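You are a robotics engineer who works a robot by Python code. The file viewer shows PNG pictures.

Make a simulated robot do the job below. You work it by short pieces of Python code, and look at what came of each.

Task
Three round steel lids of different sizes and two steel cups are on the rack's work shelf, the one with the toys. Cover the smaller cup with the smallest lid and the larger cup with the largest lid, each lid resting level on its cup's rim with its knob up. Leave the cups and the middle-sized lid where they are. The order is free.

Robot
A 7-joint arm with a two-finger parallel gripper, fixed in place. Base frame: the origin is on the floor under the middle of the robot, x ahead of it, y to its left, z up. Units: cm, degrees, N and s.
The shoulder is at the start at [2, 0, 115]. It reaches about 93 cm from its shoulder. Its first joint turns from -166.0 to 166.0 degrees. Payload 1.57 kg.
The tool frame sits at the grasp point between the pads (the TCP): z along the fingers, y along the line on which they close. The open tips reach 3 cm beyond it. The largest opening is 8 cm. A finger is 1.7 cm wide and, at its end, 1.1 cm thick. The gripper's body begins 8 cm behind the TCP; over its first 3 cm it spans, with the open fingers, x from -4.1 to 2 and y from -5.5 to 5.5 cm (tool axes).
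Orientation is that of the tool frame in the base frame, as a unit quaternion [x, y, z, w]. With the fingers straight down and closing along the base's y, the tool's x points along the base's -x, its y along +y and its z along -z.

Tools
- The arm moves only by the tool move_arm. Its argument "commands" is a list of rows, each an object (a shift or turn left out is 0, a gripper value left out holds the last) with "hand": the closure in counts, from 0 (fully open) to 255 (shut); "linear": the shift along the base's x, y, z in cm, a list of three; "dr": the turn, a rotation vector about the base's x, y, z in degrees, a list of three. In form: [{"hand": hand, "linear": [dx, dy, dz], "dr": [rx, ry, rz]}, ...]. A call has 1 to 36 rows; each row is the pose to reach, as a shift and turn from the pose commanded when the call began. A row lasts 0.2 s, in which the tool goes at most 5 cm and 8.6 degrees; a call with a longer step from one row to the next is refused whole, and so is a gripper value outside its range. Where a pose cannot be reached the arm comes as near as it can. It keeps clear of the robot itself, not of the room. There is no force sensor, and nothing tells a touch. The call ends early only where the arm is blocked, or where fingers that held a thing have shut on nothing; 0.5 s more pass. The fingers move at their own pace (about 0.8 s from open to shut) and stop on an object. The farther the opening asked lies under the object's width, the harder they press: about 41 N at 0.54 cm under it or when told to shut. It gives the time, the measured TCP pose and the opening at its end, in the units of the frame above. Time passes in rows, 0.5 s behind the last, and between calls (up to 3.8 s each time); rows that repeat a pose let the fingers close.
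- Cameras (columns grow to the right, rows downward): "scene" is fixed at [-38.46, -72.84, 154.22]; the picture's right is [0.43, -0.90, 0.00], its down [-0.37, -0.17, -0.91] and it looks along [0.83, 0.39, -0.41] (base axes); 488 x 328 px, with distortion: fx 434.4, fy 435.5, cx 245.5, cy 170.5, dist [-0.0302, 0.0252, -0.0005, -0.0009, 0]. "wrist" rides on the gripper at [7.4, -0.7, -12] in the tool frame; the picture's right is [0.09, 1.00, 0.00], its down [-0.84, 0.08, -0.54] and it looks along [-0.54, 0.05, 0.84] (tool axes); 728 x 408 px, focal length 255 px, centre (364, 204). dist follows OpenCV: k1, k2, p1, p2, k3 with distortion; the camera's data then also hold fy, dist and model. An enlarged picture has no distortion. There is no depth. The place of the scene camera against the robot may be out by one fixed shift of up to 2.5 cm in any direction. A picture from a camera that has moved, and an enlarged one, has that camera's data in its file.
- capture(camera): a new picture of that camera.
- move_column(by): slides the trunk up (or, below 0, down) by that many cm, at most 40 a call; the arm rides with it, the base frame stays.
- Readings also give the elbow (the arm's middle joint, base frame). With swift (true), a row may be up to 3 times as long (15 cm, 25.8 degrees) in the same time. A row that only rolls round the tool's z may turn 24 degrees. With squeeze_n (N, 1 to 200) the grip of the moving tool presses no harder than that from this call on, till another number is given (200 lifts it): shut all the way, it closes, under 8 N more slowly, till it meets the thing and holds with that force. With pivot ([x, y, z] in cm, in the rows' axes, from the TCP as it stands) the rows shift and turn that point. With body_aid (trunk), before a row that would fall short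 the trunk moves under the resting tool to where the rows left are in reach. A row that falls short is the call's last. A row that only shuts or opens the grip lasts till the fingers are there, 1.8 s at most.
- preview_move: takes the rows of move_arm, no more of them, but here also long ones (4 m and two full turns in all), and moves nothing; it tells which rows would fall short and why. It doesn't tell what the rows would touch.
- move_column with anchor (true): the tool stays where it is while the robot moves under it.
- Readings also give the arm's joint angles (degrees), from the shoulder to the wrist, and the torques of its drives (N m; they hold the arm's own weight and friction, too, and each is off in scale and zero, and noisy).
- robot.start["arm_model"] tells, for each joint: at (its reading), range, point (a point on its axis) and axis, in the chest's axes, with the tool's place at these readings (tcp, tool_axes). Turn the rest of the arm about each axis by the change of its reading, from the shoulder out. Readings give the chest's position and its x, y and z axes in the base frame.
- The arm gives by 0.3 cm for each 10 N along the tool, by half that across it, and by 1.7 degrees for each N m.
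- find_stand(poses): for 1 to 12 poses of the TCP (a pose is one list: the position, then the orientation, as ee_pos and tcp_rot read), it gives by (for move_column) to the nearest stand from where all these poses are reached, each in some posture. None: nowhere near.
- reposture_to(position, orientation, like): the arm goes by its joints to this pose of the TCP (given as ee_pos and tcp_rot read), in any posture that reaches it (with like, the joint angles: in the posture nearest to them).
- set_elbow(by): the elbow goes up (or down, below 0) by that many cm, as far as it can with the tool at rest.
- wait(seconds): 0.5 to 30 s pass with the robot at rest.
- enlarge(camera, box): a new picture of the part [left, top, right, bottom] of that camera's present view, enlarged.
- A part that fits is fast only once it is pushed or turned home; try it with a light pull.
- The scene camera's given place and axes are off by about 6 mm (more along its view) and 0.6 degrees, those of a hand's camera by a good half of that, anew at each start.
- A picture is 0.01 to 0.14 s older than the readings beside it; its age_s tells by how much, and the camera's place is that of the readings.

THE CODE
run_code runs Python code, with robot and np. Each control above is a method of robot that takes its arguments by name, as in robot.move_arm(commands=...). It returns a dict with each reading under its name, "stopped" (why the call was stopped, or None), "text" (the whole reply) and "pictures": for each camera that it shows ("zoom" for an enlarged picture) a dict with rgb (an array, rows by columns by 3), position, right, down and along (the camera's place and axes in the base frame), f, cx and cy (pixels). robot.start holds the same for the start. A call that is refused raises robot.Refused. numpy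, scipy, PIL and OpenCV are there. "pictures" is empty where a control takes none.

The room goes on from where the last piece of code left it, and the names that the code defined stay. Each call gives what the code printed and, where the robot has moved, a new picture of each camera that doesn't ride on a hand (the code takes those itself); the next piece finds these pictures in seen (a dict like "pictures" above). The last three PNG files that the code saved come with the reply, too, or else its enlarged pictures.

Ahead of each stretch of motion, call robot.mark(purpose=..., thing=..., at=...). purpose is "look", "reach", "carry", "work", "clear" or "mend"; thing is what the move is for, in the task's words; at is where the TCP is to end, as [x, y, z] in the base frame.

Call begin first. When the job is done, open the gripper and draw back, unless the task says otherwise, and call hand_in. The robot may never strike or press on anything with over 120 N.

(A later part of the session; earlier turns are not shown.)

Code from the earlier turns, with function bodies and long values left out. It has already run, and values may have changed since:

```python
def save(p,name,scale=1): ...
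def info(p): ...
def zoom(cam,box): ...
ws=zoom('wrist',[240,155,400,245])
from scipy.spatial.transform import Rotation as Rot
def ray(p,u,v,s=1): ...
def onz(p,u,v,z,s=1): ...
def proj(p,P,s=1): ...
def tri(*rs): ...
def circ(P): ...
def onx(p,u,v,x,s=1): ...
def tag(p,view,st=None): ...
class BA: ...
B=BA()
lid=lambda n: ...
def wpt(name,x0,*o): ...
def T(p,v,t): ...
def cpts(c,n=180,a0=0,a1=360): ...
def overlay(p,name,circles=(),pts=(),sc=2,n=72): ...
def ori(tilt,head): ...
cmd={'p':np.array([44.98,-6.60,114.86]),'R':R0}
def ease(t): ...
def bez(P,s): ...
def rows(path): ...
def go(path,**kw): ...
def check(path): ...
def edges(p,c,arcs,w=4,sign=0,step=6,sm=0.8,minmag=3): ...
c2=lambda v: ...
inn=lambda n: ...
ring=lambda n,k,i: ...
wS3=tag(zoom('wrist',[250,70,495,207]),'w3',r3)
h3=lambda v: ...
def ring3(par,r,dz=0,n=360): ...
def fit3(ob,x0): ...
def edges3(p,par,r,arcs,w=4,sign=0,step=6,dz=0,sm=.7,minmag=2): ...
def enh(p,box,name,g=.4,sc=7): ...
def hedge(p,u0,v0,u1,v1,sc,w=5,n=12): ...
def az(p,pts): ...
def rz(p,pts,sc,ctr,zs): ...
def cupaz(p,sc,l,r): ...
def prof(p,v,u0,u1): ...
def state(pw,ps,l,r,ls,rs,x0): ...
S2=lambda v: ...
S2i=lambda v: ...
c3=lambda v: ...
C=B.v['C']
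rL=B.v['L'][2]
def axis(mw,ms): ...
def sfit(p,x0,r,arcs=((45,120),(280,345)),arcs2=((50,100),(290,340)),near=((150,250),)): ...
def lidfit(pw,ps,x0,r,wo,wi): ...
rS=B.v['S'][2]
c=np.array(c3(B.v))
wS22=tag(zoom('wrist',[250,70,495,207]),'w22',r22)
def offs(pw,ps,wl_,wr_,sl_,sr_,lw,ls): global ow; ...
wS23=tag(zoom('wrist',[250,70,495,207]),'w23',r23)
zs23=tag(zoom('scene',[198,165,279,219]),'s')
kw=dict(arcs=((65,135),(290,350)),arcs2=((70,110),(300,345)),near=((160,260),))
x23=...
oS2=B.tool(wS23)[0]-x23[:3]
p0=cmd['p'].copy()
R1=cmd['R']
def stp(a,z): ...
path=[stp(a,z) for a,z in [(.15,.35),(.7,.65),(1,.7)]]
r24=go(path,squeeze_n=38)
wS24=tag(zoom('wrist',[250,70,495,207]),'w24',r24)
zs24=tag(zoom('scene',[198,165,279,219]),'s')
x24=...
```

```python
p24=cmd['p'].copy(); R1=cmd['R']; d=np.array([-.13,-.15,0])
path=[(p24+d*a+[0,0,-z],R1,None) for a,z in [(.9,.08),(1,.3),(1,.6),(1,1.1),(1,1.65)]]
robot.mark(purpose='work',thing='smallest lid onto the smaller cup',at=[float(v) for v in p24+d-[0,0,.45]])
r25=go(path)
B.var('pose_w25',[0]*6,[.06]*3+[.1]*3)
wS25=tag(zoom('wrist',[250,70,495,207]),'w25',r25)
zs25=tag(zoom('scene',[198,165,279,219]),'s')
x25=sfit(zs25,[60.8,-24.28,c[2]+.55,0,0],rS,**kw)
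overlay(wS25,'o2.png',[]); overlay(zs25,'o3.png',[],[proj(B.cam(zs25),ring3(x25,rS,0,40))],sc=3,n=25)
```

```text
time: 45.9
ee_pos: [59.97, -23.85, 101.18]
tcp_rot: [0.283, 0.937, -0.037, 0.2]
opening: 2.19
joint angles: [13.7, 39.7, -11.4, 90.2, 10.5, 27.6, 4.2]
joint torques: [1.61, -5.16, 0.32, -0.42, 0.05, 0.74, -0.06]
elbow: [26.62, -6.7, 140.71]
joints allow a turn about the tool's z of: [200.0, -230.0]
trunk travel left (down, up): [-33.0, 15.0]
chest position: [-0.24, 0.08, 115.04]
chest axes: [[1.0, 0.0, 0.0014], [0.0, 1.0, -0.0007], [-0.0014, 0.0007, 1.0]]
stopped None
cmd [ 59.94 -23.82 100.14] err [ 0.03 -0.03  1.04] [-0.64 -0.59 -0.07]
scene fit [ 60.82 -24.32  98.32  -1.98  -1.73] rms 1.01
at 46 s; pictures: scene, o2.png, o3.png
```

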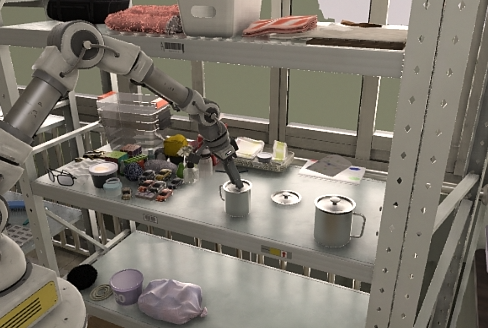

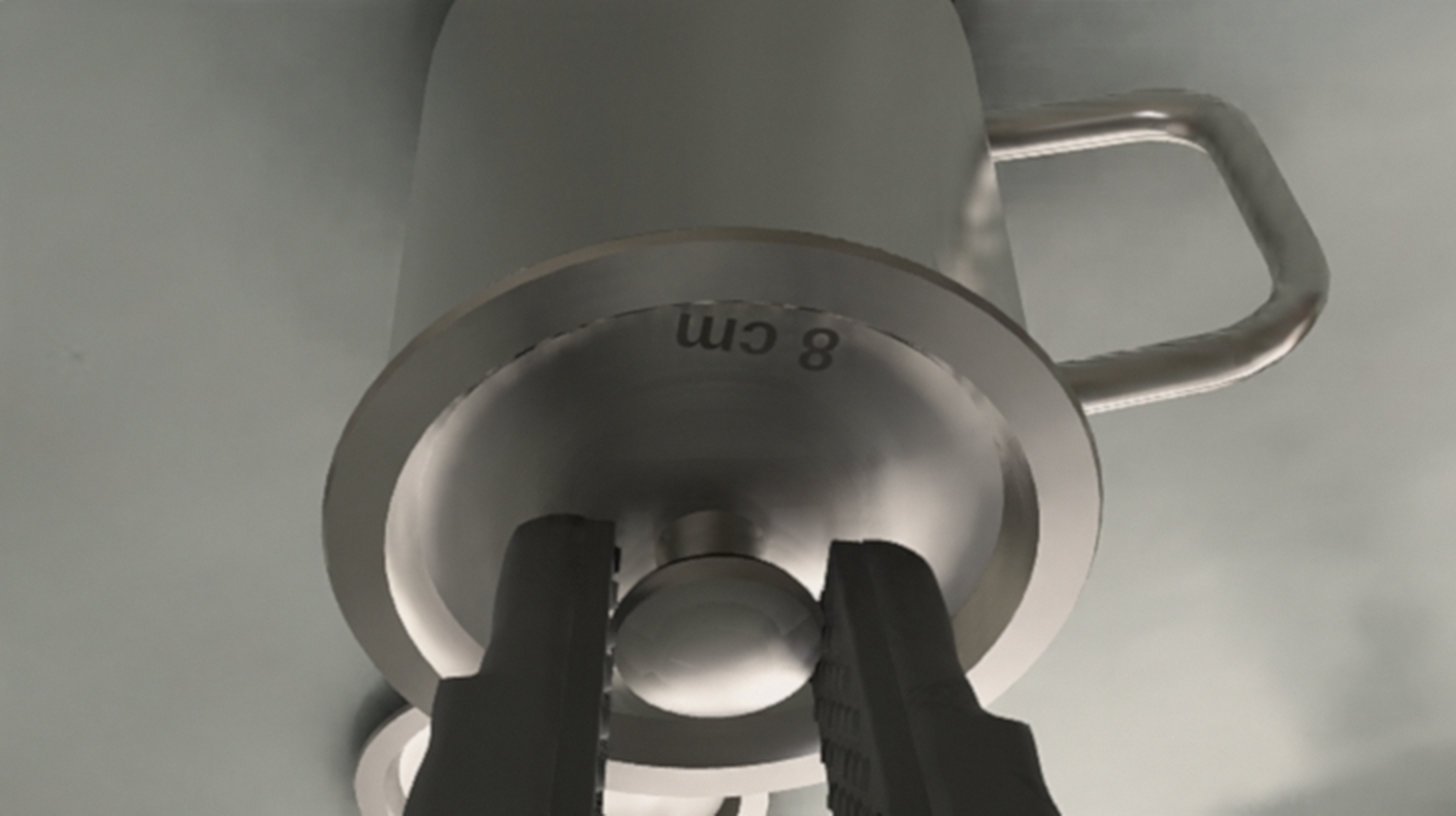

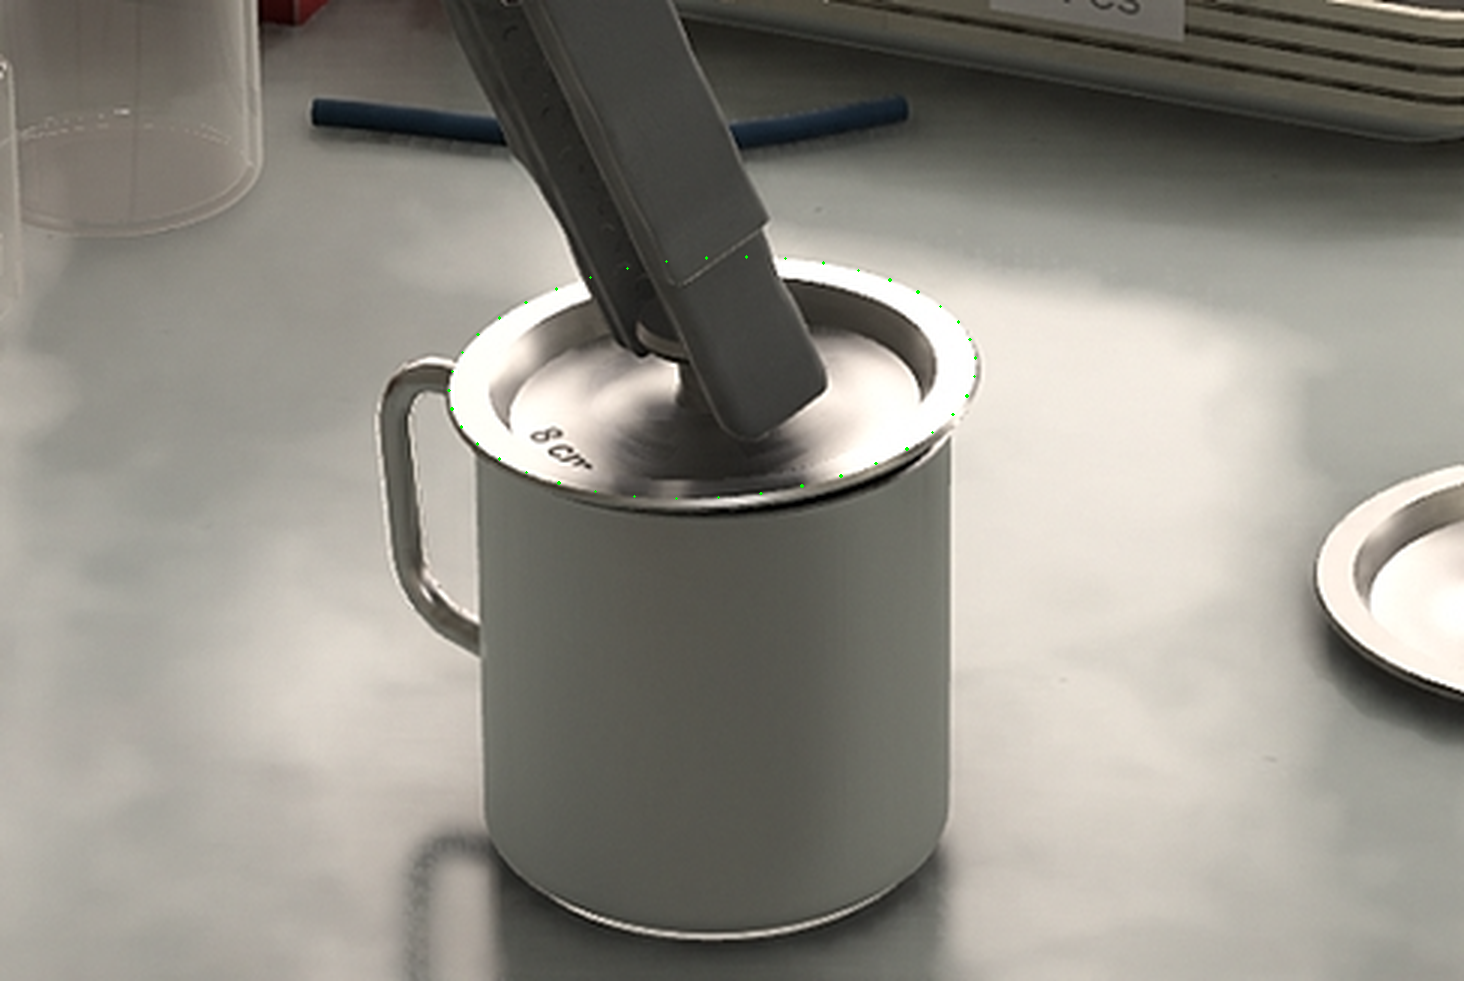

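```python
p0=cmd['p'].copy(); R1=cmd['R']; oK=B.tool(wS24)[0]-x24[:3]-[0,0,1.5]
def stp(a,z,h=None):
    dR=Rot.from_rotvec(np.radians([1.2,1.1,0])*a)
    return (p0-oK+[0,0,z]+dR.apply(oK),dR*R1,h)
path=[stp(.5,.4),stp(1,.9),stp(1,1.14),stp(1,1.14,156)]
robot.mark(purpose='clear',thing='smallest lid',at=[float(v) for v in path[-1][0]])
r26=go(path)
B.var('pose_w26',[0]*6,[.06]*3+[.1]*3)
wS26=tag(zoom('wrist',[250,70,495,207]),'w26',r26)
zs26=tag(zoom('scene',[198,165,279,219]),'s')
x26=sfit(zs26,[60.8,-24.28,c[2]+.55,0,0],rS,**kw)
overlay(wS26,'o2.png',[]); overlay(zs26,'o3.png',[],[proj(B.cam(zs26),ring3(x26,rS,0,40))],sc=3,n=25)
```

```text
time: 47.0
ee_pos: [60.08, -23.8, 101.42]
tcp_rot: [0.283, 0.941, -0.027, 0.182]
opening: 3.14
joint angles: [14.5, 40.1, -10.9, 88.1, 10.7, 31.5, 3.9]
joint torques: [-0.18, -16.85, -0.15, -5.82, 0.01, -0.3, -0.04]
elbow: [26.75, -7.24, 140.21]
joints allow a turn about the tool's z of: [200.0, -220.0]
trunk travel left (down, up): [-33.0, 15.0]
chest position: [-0.02, -0.09, 114.93]
chest axes: [[1.0, 0.0, 0.0], [0.0, 1.0, 0.0], [0.0, 0.0, 1.0]]
stopped None
cmd [ 59.97 -23.85 101.3 ] err [0.11 0.05 0.12] [-0.16  0.01  0.21]
scene fit [ 60.82 -24.31  98.33  -2.37  -1.39] rms 0.9
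at 47 s; pictures: scene, o2.png, o3.png
```

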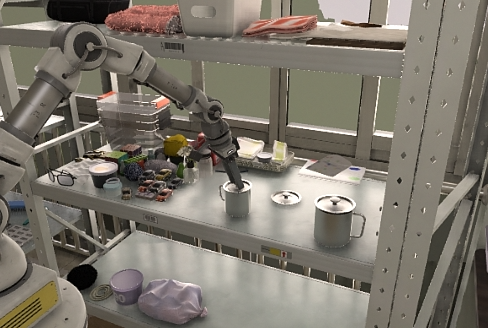

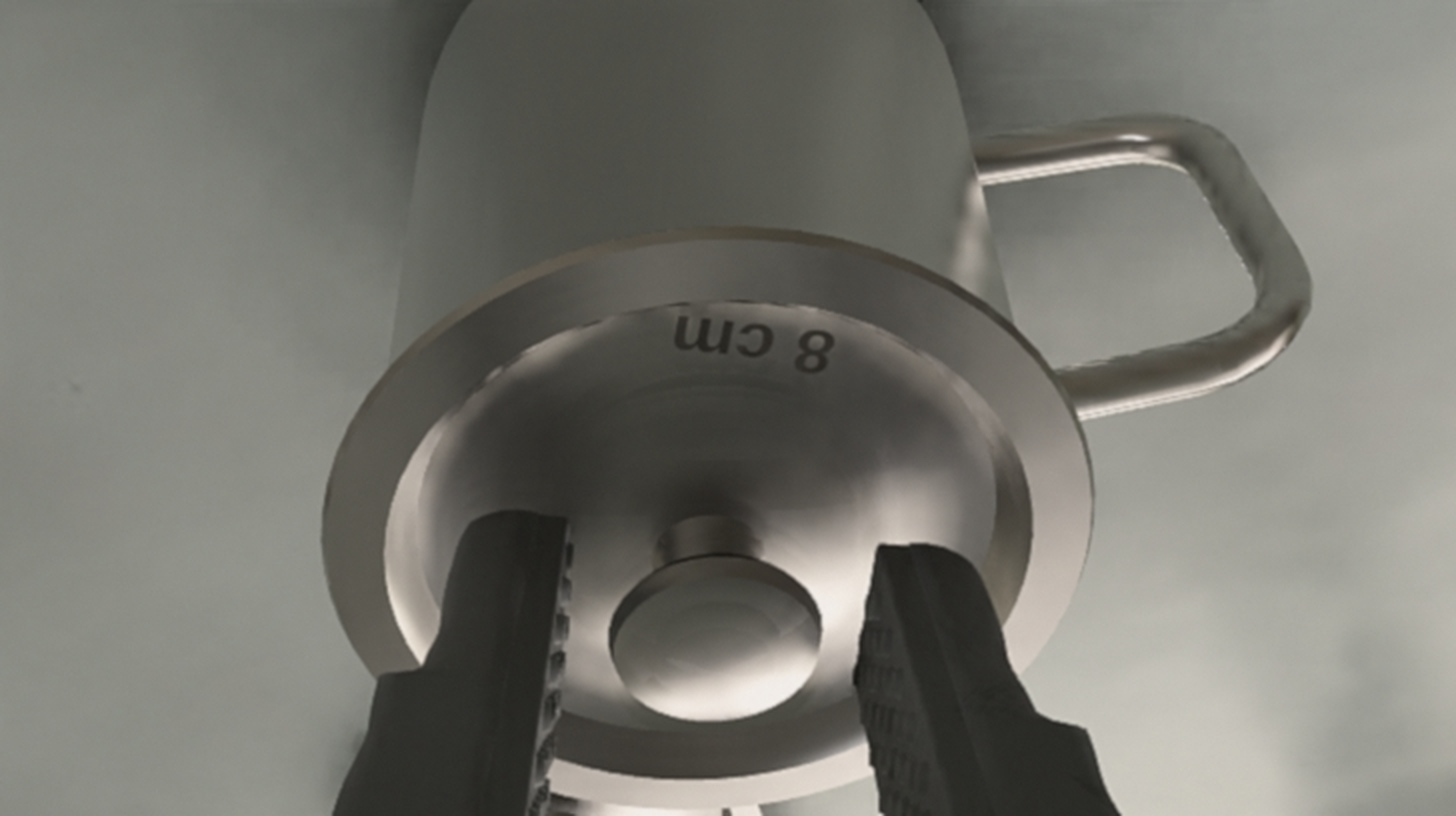

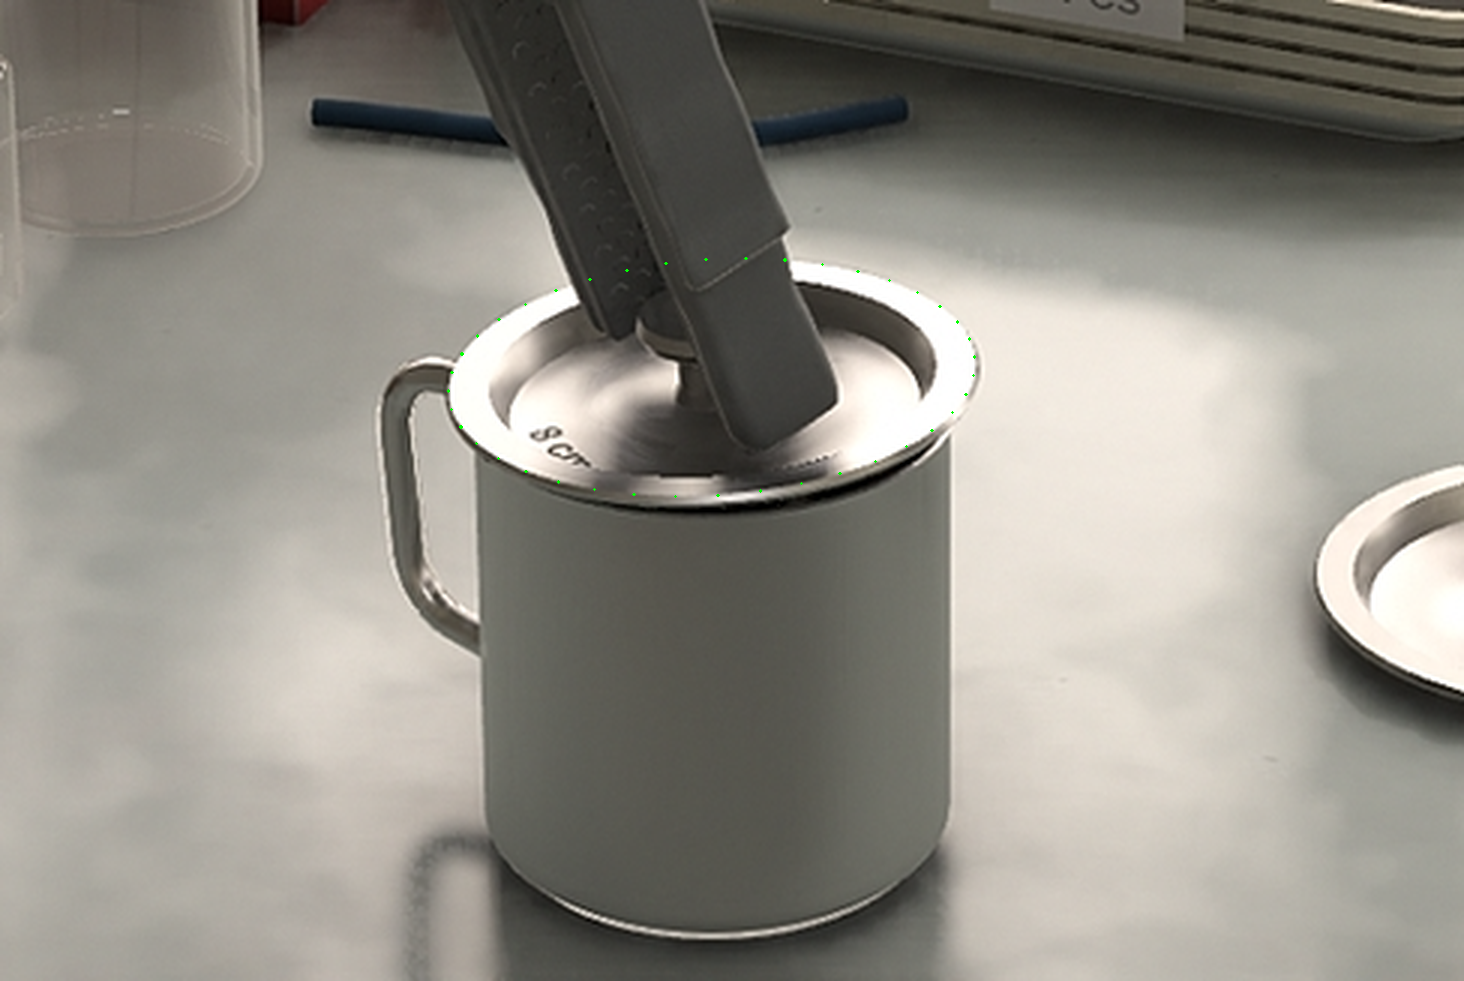

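```python
p0=cmd['p'].copy(); R1=cmd['R']; z_=R1.apply([0,0,1]); u=np.r_[z_[:2],0]; u/=np.linalg.norm(u); u=np.array([np.cos(np.radians(-33)),np.sin(np.radians(-33)),0]); up=np.array([0,0,1.])
end=p0-18*u+6*up; N=11
path=[]
for i in range(1,N+1):
    p=bez([p0,p0-.6*u+4.2*up,p0-5*u+5*up,end],ease(i/N)); path.append((p,R1,156*(1-ease((i-5)/5))))
check(path)
pv=robot.preview_move(commands=rows(path))['text']; assert 'every row' in pv
robot.mark(purpose='clear',thing='smallest lid',at=[float(v) for v in end])
r27=go(path)
B.var('pose_w27',[0]*6,[.06]*3+[.1]*3)
w27=tag(robot.capture(camera='wrist')['pictures']['wrist'],'w27',r27)
s27=tag(robot.capture(camera='scene')['pictures']['scene'],'s')
zs27=tag(zoom('scene',[198,165,279,219]),'s'); zb27=tag(zoom('scene',[295,180,376,234]),'s'); z27=tag(zoom('scene',[208,160,372,262]),'s')
sfit(zs27,[60.8,-24.28,c[2]+.58,-2.3,-1.4],rS,**kw); sfit(zb27,[C[0]+.3,C[1]+.15,C[2]+.6,-1.7,2],rL)
overlay(z27,'o1.png',[lid('M')(B.v)],sc=3,n=25); save(w27,'o2.png',2); save(s27,'o3.png',3)
```

```text
tcp [ 59.9 -23.8 101.6] tip [ 60.9 -24.3  98.8] cam [ 49.7 -18.9 110.1] wrist [ 52.6 -20.4 122.6] beam 11.7 156
tcp [ 59.8 -23.7 102.3] tip [ 60.7 -24.2  99.5] cam [ 49.6 -18.8 110.8] wrist [ 52.4 -20.3 123.3] beam 11.0 156
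tcp [ 59.3 -23.4 103.3] tip [ 60.3 -23.9 100.5] cam [ 49.2 -18.6 111.8] wrist [ 52.  -20.  124.3] beam 10.0 156
tcp [ 58.5 -22.9 104.3] tip [ 59.5 -23.4 101.5] cam [ 48.4 -18.  112.8] wrist [ 51.2 -19.5 125.2] beam 9.1 156
tcp [ 57.2 -22.1 105.1] tip [ 58.2 -22.5 102.3] cam [ 47.  -17.2 113.6] wrist [ 49.8 -18.6 126.1] beam 8.2 156
tcp [ 55.3 -20.8 105.8] tip [ 56.3 -21.3 103. ] cam [ 45.1 -15.9 114.3] wrist [ 47.9 -17.4 126.8] beam 7.9 140
tcp [ 52.9 -19.2 106.4] tip [ 53.8 -19.7 103.6] cam [ 42.7 -14.3 114.9] wrist [ 45.5 -15.8 127.3] beam 8.5 101
tcp [ 50.1 -17.5 106.8] tip [ 51.1 -17.9 104. ] cam [ 40.  -12.6 115.2] wrist [ 42.8 -14.  127.7] beam 10.0 55
tcp [ 47.6 -15.8 107. ] tip [ 48.5 -16.2 104.2] cam [ 37.4 -10.9 115.5] wrist [ 40.2 -12.4 128. ] beam 11.9 16
tcp [ 45.6 -14.5 107.2] tip [ 46.6 -15.  104.4] cam [ 35.4  -9.6 115.7] wrist [ 38.3 -11.1 128.2] beam 13.5 0
tcp [ 44.9 -14.  107.3] tip [ 45.9 -14.5 104.5] cam [ 34.7  -9.2 115.8] wrist [ 37.5 -10.6 128.3] beam 14.1 0
time: 49.6
ee_pos: [44.84, -13.98, 107.16]
tcp_rot: [0.284, 0.941, -0.025, 0.185]
opening: 8.0
joint angles: [1.2, 11.6, -17.0, 123.6, 1.7, 23.9, 14.9]
joint torques: [0.52, -8.89, 0.53, -5.76, 0.1, -0.35, -0.11]
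elbow: [12.55, -1.23, 149.48]
joints allow a turn about the tool's z of: [210.0, -250.0]
trunk travel left (down, up): [-33.0, 15.0]
chest position: [-0.03, -0.09, 114.94]
chest axes: [[1.0, 0.0, 0.0001], [0.0, 1.0, 0.0], [-0.0001, 0.0, 1.0]]
stopped None
cmd [ 44.87 -14.04 107.3 ] err [-0.03  0.06 -0.14] [-0.03 -0.38  0.16]
scene fit [ 60.81 -24.31  98.39  -3.07  -0.03] rms 0.46
scene fit [ 58.21 -52.8  100.45  -2.08   3.19] rms 0.7
at 50 s; pictures: scene, o1.png, o2.png, o3.png
```

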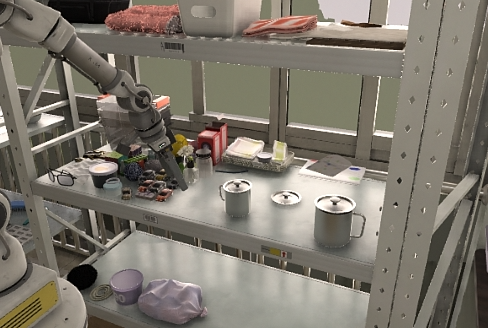

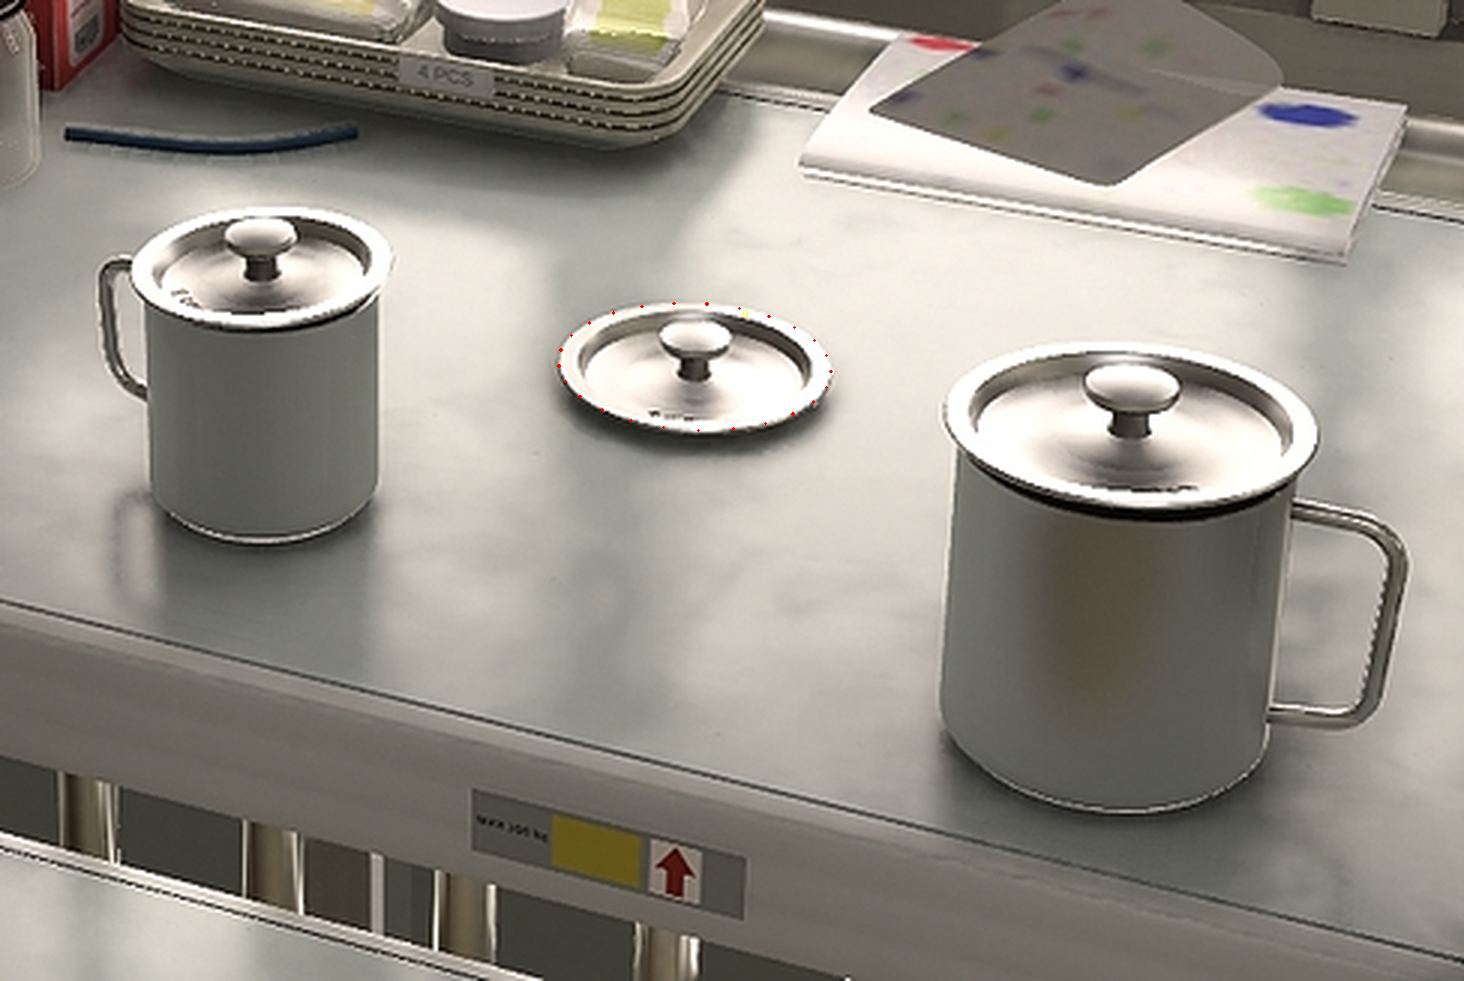

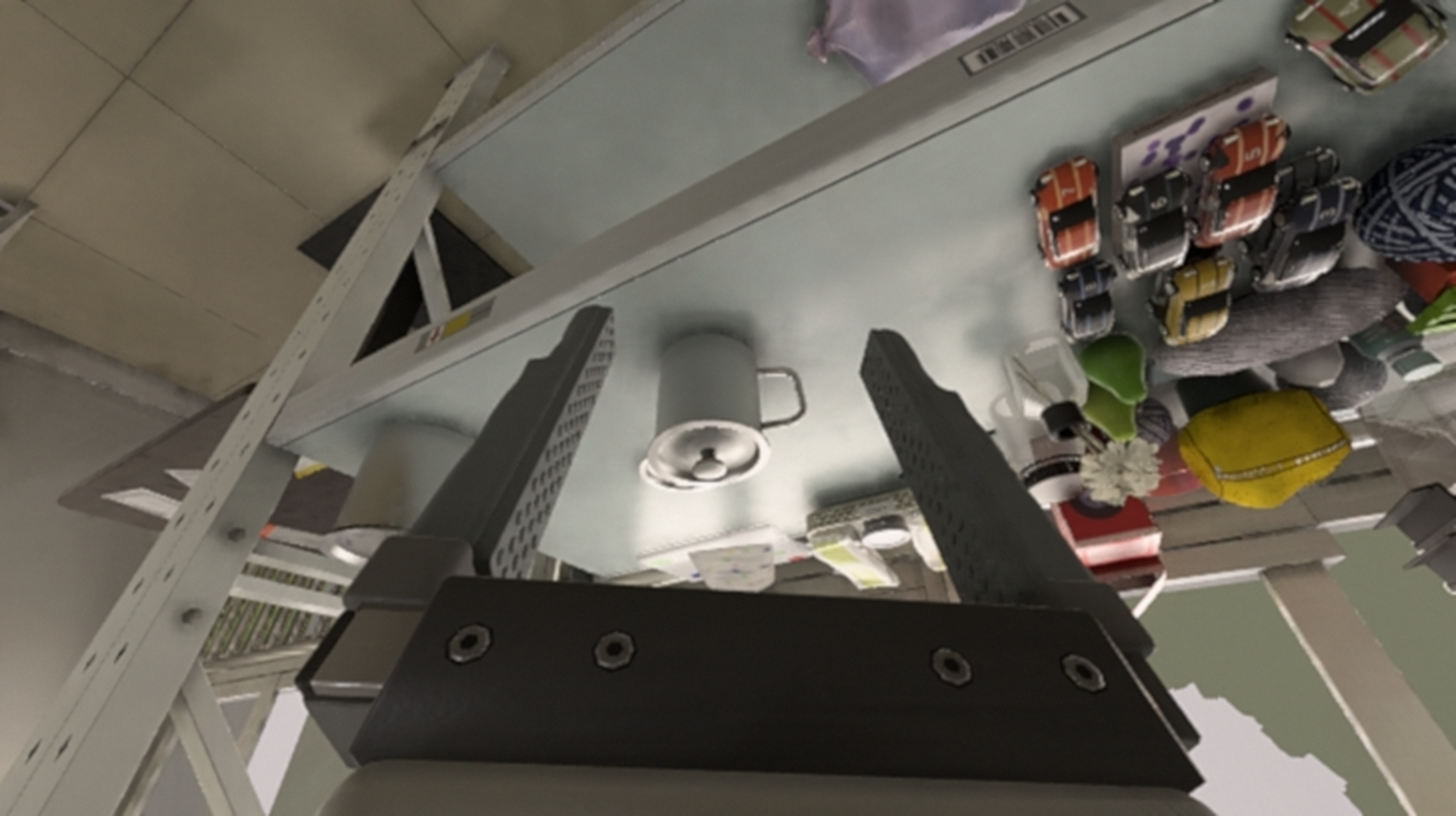

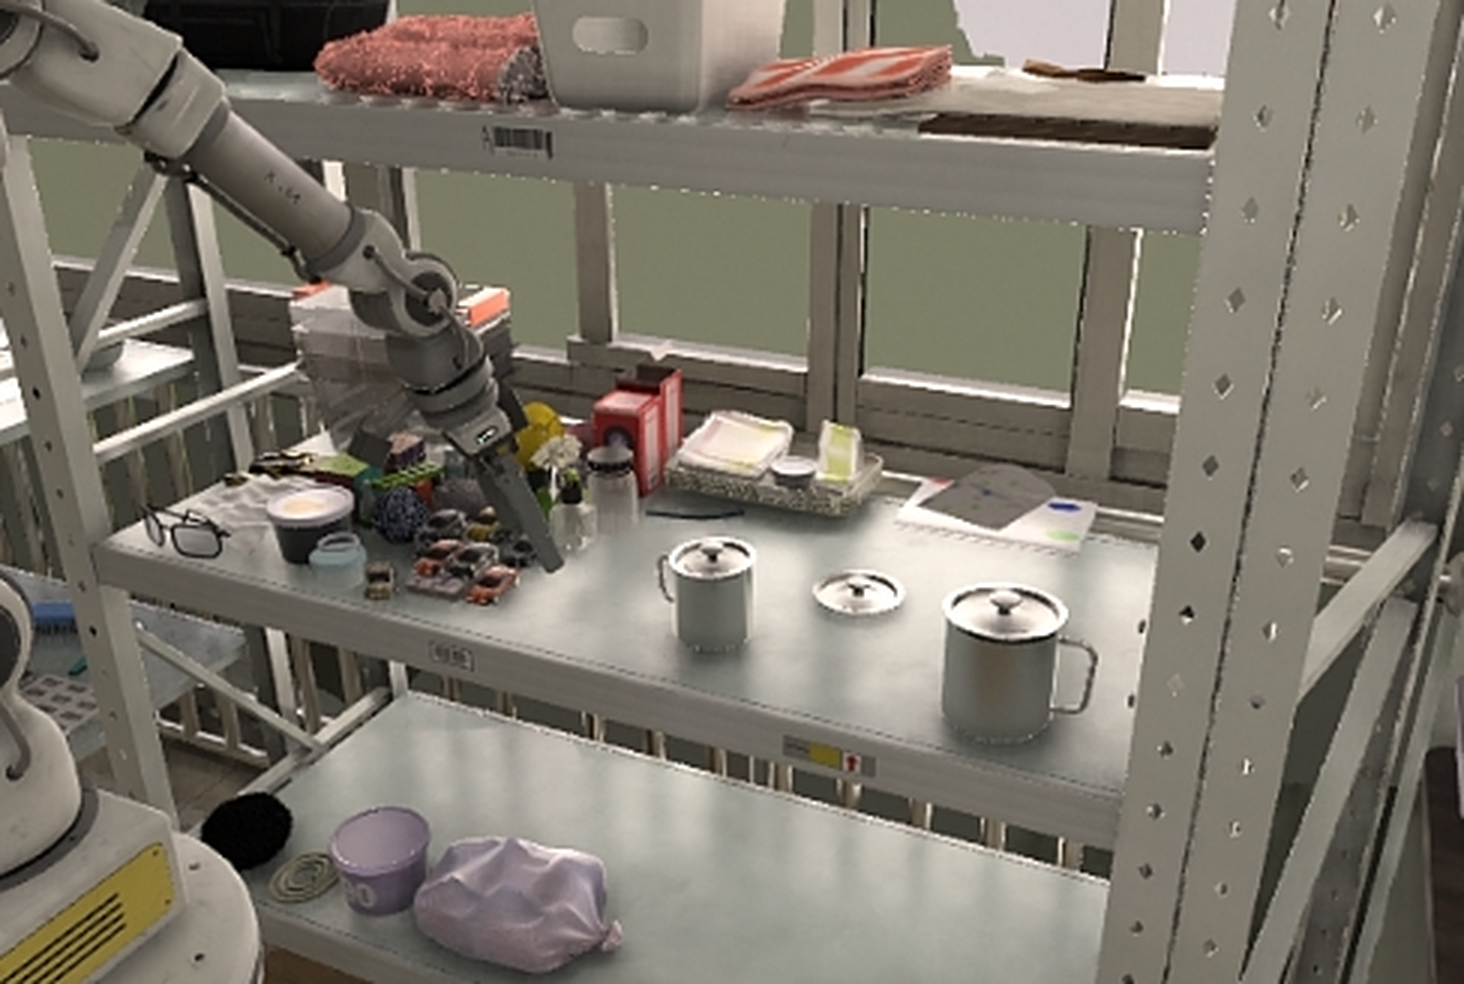

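Request:
hand_in()

```text
Handed in.
```

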